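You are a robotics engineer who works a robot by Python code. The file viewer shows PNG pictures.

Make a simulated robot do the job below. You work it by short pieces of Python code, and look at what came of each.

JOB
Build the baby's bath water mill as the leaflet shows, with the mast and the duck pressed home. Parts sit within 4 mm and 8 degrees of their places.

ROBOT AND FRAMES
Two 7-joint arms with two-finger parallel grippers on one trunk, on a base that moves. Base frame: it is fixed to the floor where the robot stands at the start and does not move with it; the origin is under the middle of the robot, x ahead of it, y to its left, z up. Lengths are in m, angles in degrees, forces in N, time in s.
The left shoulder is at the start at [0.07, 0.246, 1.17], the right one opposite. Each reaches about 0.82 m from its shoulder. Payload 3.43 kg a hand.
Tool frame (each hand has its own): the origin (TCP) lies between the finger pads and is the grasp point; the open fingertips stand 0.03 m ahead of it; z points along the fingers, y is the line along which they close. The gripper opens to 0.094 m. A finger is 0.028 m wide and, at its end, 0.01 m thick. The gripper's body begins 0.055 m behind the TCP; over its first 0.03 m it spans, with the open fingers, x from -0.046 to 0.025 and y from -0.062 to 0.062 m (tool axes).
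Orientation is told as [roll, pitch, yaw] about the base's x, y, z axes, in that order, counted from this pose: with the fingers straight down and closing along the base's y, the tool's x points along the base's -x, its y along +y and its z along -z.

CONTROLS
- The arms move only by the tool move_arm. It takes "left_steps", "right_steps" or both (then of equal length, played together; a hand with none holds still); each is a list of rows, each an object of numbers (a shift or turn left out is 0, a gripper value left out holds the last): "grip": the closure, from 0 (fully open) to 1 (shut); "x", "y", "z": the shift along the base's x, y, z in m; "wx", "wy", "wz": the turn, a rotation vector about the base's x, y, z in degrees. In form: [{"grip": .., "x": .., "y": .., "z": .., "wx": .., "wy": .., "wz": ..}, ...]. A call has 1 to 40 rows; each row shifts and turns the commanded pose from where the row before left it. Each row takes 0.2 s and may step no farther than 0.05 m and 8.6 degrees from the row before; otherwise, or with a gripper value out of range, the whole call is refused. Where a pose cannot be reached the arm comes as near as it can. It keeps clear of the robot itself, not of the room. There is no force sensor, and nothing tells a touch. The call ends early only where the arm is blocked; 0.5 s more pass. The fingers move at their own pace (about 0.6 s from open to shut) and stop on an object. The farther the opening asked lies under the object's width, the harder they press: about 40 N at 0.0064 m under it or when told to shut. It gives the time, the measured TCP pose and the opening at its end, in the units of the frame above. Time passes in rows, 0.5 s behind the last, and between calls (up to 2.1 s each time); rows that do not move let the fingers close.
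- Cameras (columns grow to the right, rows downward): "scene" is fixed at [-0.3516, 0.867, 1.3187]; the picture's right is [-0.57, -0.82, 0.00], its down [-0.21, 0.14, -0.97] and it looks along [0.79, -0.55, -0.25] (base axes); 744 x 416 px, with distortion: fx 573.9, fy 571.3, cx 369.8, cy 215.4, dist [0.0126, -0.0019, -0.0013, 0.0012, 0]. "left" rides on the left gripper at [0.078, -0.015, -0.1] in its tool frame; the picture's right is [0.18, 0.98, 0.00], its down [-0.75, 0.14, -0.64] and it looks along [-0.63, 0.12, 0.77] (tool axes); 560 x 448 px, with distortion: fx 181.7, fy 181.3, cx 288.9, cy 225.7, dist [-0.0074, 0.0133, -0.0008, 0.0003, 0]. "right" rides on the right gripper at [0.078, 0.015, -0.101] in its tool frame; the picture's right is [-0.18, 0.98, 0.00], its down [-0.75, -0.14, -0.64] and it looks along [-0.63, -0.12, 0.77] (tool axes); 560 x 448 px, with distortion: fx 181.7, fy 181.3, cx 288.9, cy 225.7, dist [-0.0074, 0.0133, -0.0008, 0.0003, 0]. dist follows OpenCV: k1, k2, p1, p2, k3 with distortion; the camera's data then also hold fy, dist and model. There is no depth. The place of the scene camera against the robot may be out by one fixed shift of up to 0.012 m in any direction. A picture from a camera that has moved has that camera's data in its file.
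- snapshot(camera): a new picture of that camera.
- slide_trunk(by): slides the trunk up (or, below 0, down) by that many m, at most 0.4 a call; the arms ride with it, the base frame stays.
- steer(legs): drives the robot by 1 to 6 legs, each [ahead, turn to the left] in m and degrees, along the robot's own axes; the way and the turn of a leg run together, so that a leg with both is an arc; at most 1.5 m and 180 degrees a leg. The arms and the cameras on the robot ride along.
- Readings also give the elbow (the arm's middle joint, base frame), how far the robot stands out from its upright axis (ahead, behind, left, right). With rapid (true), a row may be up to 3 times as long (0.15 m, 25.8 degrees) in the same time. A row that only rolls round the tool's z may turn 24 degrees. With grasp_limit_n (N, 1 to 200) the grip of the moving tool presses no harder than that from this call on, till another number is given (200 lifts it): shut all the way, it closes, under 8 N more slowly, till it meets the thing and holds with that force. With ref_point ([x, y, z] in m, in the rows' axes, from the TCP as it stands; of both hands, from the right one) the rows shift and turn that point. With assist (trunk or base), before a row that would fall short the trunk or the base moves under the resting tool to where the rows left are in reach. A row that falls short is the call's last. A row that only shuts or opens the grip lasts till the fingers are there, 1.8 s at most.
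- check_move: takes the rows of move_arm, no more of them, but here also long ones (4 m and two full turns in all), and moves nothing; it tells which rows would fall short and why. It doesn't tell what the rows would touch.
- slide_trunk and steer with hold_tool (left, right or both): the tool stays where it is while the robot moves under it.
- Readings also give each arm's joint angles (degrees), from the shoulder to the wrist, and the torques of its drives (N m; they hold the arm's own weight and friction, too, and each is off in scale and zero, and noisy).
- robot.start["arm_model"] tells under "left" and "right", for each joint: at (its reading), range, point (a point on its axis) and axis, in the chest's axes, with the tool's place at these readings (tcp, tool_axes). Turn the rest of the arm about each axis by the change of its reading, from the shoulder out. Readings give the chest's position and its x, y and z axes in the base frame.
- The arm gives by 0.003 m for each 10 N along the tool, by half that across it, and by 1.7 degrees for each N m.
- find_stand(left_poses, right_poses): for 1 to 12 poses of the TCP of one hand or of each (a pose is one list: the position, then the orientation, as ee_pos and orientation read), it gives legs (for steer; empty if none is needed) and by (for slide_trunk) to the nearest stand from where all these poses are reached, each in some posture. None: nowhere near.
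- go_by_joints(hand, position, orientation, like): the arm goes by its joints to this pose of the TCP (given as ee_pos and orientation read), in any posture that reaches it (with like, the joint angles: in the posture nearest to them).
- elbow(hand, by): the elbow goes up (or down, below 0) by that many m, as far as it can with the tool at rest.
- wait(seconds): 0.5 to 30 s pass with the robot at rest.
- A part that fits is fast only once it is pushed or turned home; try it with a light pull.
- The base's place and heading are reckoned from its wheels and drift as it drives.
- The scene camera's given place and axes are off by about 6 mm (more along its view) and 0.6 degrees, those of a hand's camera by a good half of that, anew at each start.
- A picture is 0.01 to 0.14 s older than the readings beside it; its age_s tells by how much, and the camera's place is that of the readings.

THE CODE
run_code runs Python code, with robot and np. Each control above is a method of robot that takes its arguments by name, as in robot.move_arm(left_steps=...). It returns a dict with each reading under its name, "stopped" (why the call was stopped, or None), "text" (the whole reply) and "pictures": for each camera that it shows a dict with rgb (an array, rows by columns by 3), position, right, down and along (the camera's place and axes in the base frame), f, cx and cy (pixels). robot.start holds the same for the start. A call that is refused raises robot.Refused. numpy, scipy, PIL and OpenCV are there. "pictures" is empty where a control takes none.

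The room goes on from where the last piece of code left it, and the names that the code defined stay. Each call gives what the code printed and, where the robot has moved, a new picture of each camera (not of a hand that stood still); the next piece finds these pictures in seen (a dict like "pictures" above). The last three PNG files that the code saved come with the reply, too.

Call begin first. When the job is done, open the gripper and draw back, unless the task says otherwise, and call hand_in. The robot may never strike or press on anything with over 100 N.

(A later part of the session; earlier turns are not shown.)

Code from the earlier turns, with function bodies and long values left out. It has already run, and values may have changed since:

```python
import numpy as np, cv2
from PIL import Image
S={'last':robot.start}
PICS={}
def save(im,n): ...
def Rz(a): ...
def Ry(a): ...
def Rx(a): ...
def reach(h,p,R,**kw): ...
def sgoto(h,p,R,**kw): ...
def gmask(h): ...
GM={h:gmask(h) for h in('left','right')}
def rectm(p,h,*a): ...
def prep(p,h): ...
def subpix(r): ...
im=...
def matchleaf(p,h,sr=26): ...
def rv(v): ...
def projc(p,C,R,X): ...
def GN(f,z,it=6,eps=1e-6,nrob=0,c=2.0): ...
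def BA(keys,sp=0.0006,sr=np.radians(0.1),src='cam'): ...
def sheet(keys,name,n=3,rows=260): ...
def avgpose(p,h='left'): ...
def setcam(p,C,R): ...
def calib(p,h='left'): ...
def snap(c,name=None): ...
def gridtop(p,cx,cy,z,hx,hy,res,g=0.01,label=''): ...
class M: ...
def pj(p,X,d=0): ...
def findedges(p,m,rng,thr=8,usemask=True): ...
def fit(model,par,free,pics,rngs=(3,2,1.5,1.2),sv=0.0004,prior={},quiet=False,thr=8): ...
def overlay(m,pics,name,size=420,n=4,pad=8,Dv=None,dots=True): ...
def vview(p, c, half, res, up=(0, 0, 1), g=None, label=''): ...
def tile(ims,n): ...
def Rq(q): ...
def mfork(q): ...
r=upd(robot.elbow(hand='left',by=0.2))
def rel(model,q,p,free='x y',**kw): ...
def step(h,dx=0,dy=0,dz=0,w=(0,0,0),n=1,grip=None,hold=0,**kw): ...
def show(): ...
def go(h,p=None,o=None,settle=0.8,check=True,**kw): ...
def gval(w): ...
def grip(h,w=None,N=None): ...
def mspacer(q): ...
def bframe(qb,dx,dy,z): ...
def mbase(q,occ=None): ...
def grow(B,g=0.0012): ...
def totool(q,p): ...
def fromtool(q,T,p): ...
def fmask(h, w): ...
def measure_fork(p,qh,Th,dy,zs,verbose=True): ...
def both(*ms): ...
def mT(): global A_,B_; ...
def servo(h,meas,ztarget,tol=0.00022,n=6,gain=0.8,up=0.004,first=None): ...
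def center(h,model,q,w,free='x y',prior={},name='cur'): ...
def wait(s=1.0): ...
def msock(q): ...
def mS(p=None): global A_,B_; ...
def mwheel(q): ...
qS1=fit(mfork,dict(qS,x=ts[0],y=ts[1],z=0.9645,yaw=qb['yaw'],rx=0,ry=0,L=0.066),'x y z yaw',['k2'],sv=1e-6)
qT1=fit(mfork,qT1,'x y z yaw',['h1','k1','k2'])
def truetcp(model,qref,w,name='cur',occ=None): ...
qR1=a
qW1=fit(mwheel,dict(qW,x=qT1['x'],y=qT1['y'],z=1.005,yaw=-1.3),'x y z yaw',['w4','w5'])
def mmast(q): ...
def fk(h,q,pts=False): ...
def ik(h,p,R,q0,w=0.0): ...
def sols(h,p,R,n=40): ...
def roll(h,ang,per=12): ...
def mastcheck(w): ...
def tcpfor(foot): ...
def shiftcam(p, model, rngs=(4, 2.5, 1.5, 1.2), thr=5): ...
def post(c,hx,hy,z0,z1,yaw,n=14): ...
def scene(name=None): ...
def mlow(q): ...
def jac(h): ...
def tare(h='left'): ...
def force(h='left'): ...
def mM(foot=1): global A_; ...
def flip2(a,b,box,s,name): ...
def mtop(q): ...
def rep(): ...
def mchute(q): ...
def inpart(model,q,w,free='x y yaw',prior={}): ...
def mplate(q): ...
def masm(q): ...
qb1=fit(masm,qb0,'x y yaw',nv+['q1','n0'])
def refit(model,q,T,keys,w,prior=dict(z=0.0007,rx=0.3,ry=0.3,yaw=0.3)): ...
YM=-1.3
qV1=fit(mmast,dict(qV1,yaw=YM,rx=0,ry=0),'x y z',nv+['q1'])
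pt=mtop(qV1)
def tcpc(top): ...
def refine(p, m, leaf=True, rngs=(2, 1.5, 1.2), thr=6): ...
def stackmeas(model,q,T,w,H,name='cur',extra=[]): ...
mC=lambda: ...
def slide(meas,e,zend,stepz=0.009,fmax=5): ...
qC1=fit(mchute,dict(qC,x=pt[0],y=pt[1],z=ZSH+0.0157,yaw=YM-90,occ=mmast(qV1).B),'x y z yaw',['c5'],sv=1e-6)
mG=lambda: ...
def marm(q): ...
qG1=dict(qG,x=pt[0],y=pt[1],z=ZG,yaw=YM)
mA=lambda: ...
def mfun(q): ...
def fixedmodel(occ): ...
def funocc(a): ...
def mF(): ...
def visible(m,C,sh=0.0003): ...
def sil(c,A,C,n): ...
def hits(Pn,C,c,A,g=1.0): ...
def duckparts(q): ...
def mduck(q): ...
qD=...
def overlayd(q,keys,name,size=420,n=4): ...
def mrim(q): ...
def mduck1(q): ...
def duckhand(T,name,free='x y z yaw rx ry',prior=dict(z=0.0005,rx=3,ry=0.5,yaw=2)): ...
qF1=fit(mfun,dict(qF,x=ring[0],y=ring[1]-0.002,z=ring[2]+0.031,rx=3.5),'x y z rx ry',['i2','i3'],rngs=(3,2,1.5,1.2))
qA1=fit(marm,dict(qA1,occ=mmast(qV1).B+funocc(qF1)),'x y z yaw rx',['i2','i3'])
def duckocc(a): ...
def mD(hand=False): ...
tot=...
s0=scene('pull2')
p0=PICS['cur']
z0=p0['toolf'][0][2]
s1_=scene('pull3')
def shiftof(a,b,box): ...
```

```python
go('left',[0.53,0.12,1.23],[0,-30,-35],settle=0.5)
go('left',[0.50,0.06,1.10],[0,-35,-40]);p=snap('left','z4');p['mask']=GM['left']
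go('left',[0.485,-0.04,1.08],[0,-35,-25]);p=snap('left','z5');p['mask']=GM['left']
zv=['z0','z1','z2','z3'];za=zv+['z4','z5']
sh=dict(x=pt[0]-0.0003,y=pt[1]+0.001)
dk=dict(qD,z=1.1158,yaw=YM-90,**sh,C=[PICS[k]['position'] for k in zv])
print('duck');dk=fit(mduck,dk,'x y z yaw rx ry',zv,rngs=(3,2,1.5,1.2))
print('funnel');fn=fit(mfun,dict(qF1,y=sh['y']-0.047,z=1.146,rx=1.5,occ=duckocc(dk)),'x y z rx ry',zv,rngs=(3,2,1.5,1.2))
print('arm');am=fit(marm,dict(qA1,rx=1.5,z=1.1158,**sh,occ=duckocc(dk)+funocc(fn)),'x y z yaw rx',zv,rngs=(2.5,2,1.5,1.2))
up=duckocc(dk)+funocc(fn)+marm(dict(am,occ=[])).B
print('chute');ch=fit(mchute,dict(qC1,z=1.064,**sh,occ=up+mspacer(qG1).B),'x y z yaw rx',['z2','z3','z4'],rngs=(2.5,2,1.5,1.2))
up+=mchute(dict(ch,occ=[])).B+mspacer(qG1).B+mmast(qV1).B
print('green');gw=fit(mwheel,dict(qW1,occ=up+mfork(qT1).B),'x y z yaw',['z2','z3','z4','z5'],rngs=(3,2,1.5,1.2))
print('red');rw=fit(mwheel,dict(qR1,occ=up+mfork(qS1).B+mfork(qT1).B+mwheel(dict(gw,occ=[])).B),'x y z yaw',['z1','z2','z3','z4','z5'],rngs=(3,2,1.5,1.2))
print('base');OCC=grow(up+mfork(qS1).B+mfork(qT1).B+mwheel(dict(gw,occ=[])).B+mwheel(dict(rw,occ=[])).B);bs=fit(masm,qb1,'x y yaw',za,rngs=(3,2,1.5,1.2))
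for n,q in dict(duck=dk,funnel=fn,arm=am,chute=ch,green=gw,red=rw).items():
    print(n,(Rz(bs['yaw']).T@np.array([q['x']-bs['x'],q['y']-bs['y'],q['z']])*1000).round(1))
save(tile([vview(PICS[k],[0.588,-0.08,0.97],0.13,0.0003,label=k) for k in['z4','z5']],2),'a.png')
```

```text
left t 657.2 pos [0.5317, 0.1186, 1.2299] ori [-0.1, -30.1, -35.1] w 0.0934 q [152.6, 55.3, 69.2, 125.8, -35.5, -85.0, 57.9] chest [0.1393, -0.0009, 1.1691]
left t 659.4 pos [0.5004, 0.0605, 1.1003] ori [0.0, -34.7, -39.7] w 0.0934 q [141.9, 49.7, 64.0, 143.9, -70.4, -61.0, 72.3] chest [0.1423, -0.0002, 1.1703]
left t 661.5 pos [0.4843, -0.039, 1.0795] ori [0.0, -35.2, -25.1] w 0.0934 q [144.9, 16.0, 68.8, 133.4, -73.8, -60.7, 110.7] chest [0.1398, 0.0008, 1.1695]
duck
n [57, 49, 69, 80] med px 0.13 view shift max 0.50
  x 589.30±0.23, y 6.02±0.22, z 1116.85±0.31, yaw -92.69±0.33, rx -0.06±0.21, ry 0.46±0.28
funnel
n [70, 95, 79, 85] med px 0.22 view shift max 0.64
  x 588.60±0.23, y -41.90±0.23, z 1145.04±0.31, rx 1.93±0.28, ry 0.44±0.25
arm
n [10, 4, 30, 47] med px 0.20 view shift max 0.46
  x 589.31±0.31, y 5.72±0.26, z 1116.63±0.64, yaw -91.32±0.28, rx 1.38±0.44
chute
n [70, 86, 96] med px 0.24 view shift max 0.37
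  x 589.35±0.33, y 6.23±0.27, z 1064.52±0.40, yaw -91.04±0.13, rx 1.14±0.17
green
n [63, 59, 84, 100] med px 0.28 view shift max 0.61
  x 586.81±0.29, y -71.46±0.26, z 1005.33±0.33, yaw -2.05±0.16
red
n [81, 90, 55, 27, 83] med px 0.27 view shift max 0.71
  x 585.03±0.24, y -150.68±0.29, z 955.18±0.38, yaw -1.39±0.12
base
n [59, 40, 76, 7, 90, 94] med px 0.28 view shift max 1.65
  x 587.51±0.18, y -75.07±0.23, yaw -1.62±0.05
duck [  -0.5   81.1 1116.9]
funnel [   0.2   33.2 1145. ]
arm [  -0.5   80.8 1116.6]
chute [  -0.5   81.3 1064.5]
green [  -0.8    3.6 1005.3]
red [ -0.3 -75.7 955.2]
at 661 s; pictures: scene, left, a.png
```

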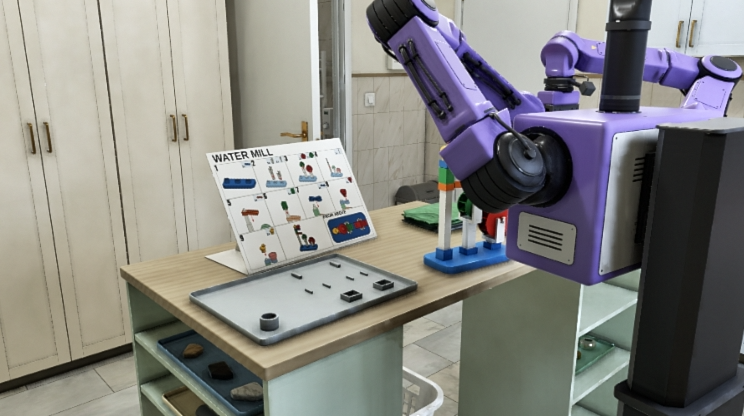

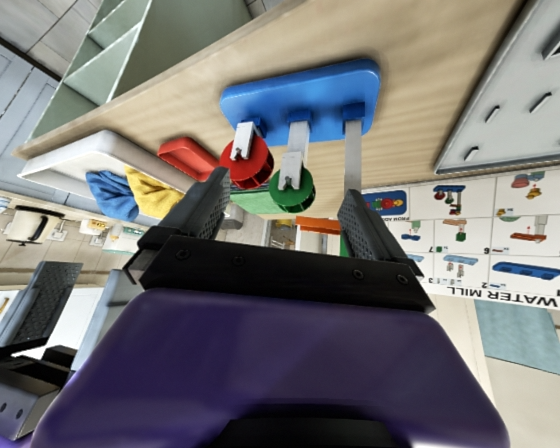

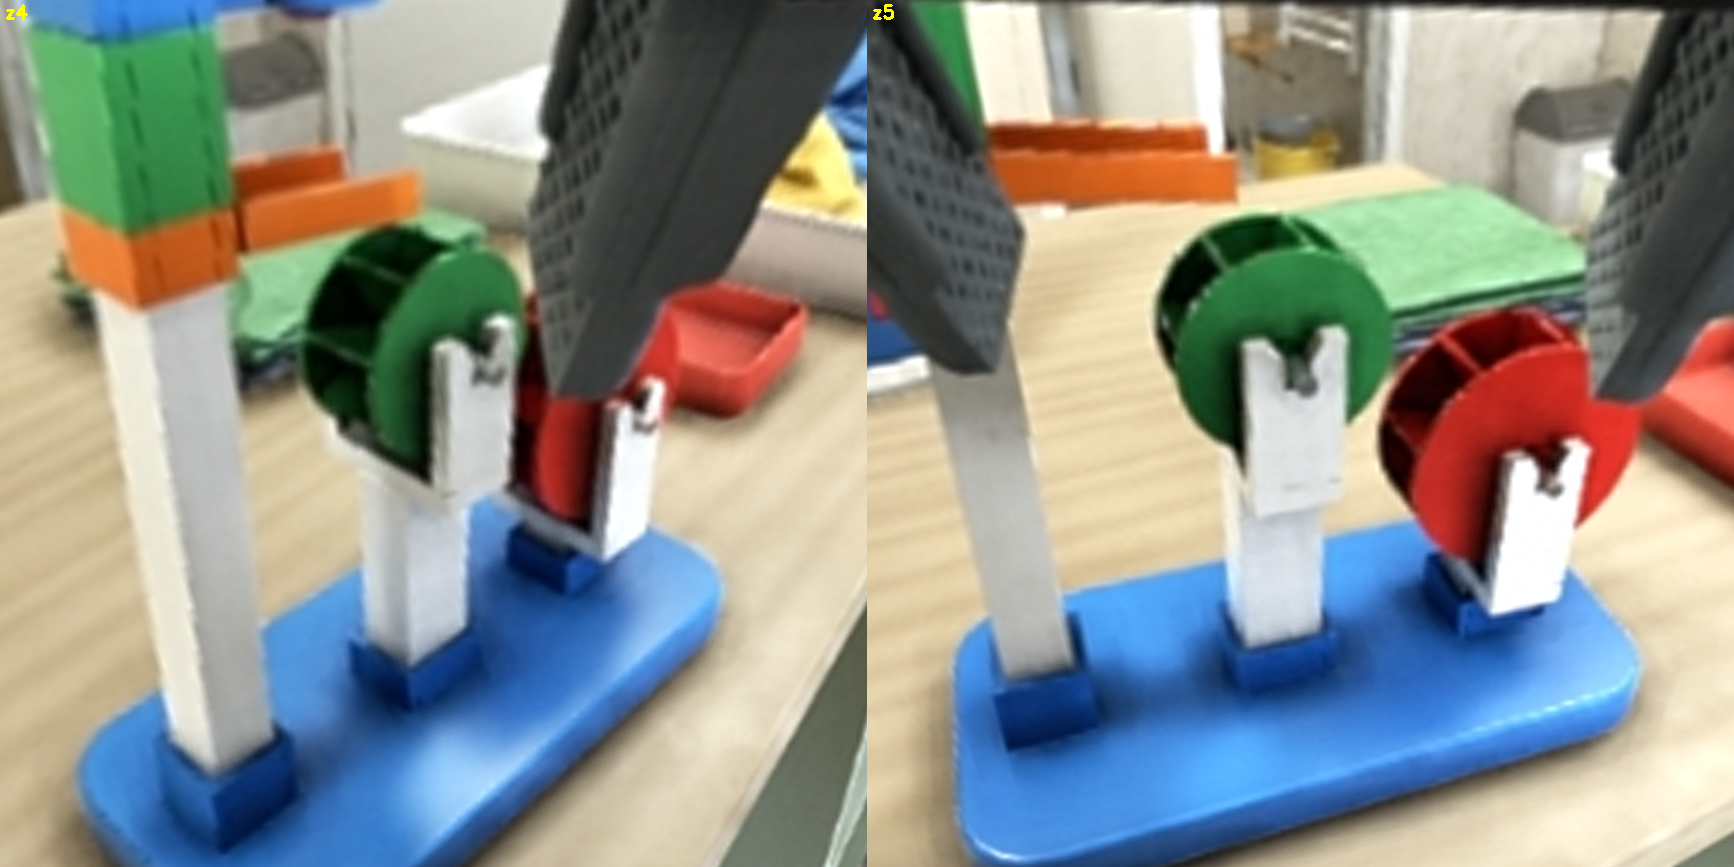

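```python
r=go('left',[0.48,0.06,1.11],[0,-35,-35])
r=go('left',[0.48,0.30,1.15],[0,0,0])
r=robot.wait(seconds=2)
print(r['text'][:1500])
from PIL import Image
p=robot.snapshot(camera='scene')['pictures']['scene']
im=Image.fromarray(p['rgb'].astype('uint8'))
im.resize((1488,832),Image.LANCZOS).save('final_scene.png')
```

```text
Traceback (most recent call last):
  File "code105", line 1, in <module>
    r=go('left',[0.48,0.06,1.11],[0,-35,-35])
  File "code27", line 6, in go
    if 'every row is in reach' not in t: raise RuntimeError('not reachable '+t)
                                         ^^^^^^^^^^^^^^^^^^^^^^^^^^^^^^^^^^^^^^
RuntimeError: not reachable left hand would fall short: row 3 (row 3: joint 4 at its end (1 is at the shoulder); short by 0.024 m and 2.0 degrees; the last pose is in reach with the trunk moved by -0.05 m; with assist the robot looks for a place from which the rows are in reach)
at 661 s; pictures: scene
```

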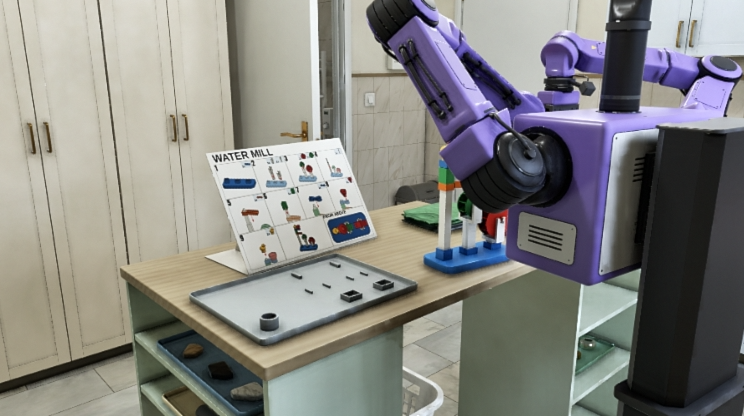

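```python
r=robot.steer(legs=[[-0.14,0]])
print(r['stopped']); print(r['text'][:1800])
```

```text
None
t: 663.5
left_ee_pos: [0.3425, -0.0393, 1.0793]
left_orientation: [-0.1, -35.1, -25.0]
left_width: 0.0934
left_joint angles: [144.9, 16.0, 68.7, 133.4, -73.8, -60.7, 110.7]
left_joint torques: [7.46, 3.65, 5.45, -3.84, -0.54, -0.07, 0.03]
left_elbow: [0.2401, 0.3029, 1.3976]
right_ee_pos: [0.359, -0.2469, 1.1605]
right_orientation: [0.0, 0.1, 0.2]
right_width: 0.0941
right_joint angles: [154.1, 66.1, 55.6, 125.6, 81.9, 121.2, -167.4]
right_joint torques: [7.18, -2.9, 9.38, -4.53, -0.04, -0.07, -0.21]
right_elbow: [0.1462, -0.5028, 1.287]
trunk travel left (down, up): [-0.75, 0.09]
robot x, y, heading: [-0.0009, 0.0026, 0.2]
stands out: [0.416, 0.272, 0.374, 0.576]
chest position: [-0.0009, -0.0006, 1.171]
chest axes: [[1.0, 0.0027, -0.001], [-0.0027, 1.0, 0.0002], [0.001, -0.0001, 1.0]]
at 663 s; pictures: scene, right, left
```

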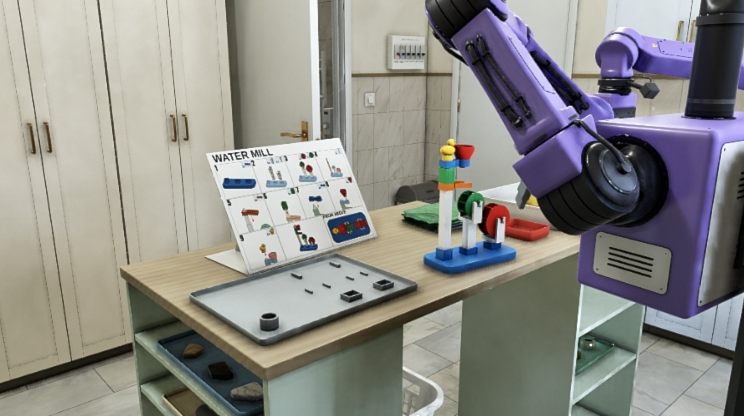

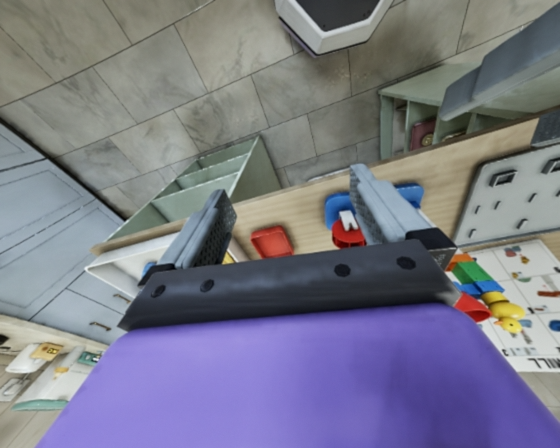

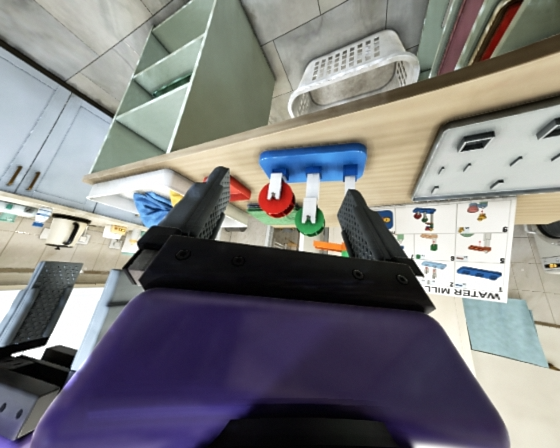

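```python
robot.wait(seconds=3)
from PIL import Image
p=robot.snapshot(camera='scene')['pictures']['scene']
im=Image.fromarray(p['rgb'].astype('uint8'))
im.crop((400,125,560,285)).resize((960,960),Image.LANCZOS).save('final_mill.png')
im.crop((195,130,395,285)).resize((1200,930),Image.LANCZOS).save('final_leaflet.png')
```

```text
at 666 s; pictures: scene, final_mill.png, final_leaflet.png
```

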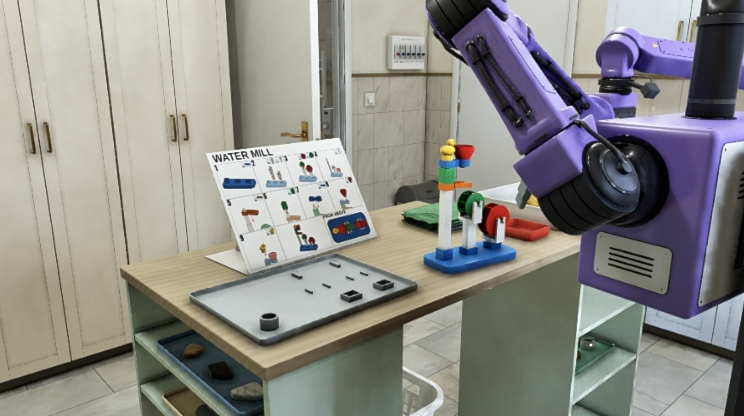

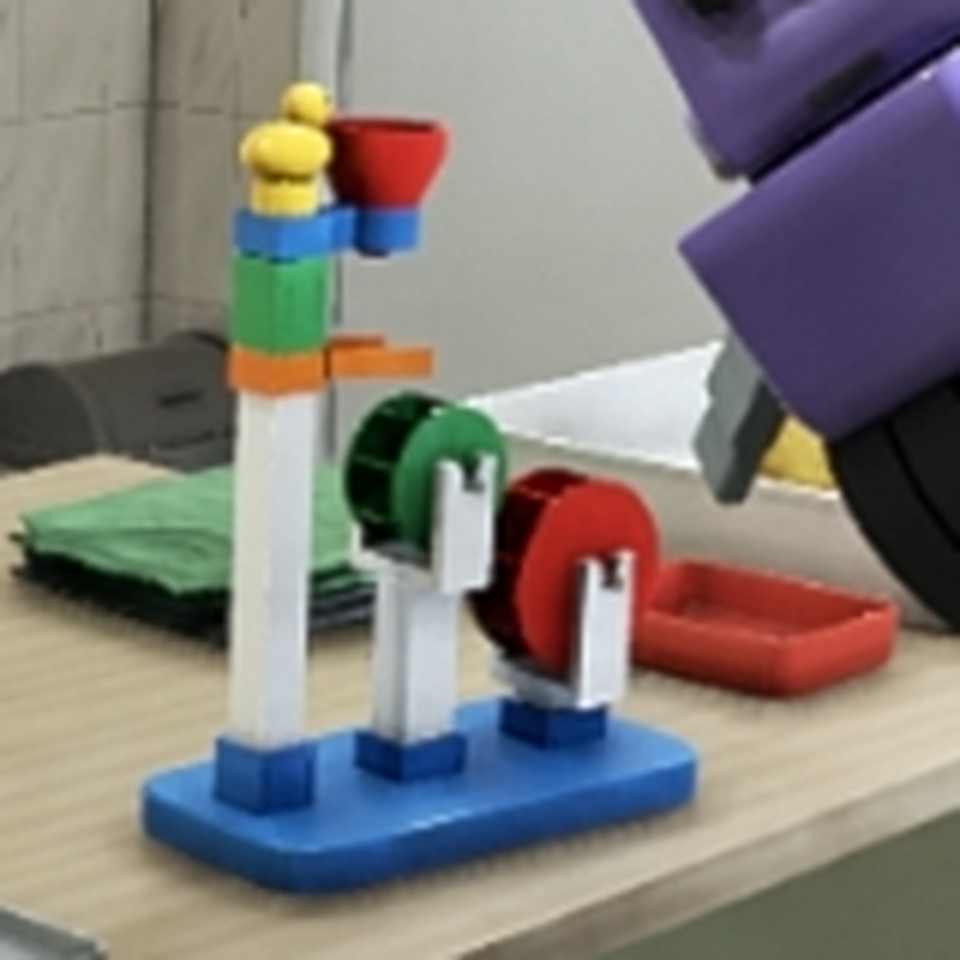

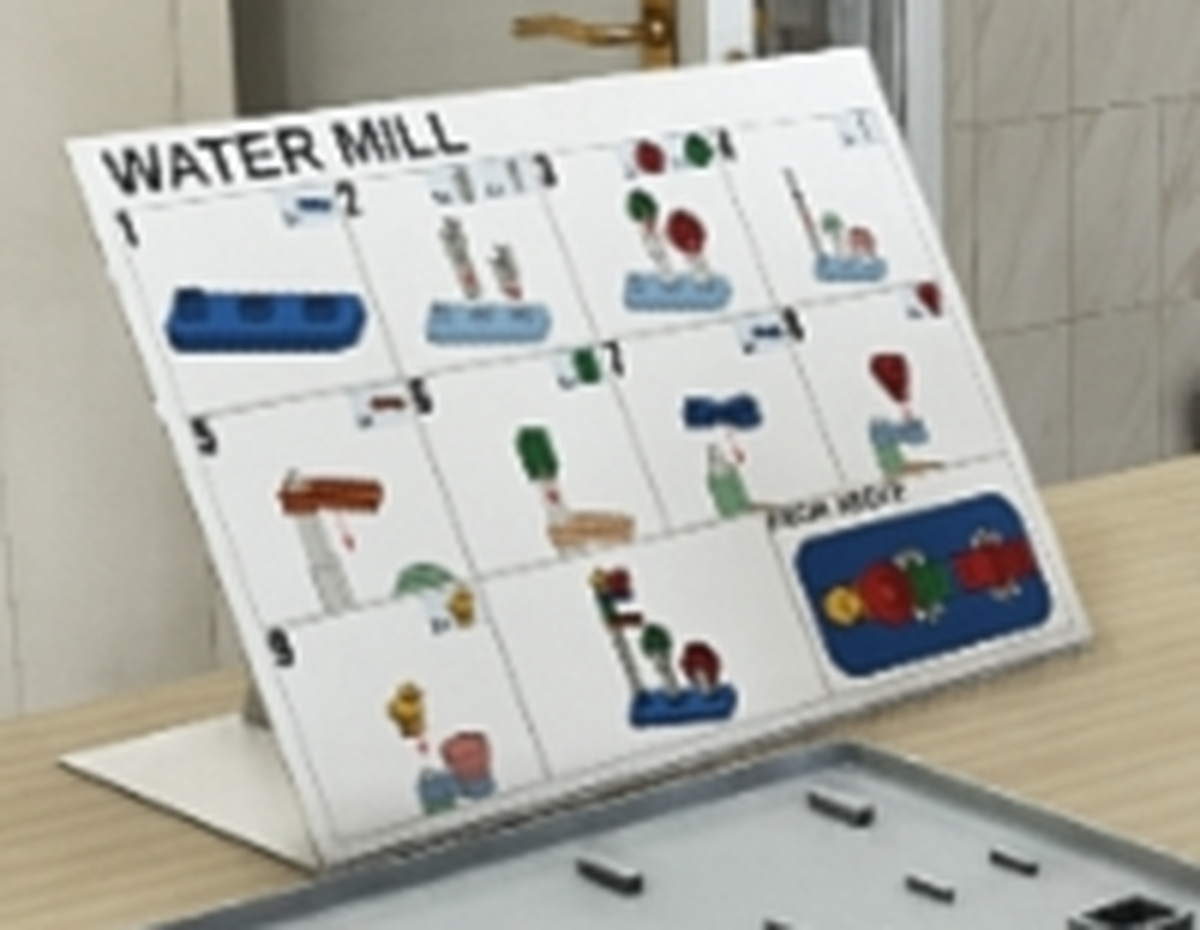

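Request:
hand_in()

```text
Handed in.
```

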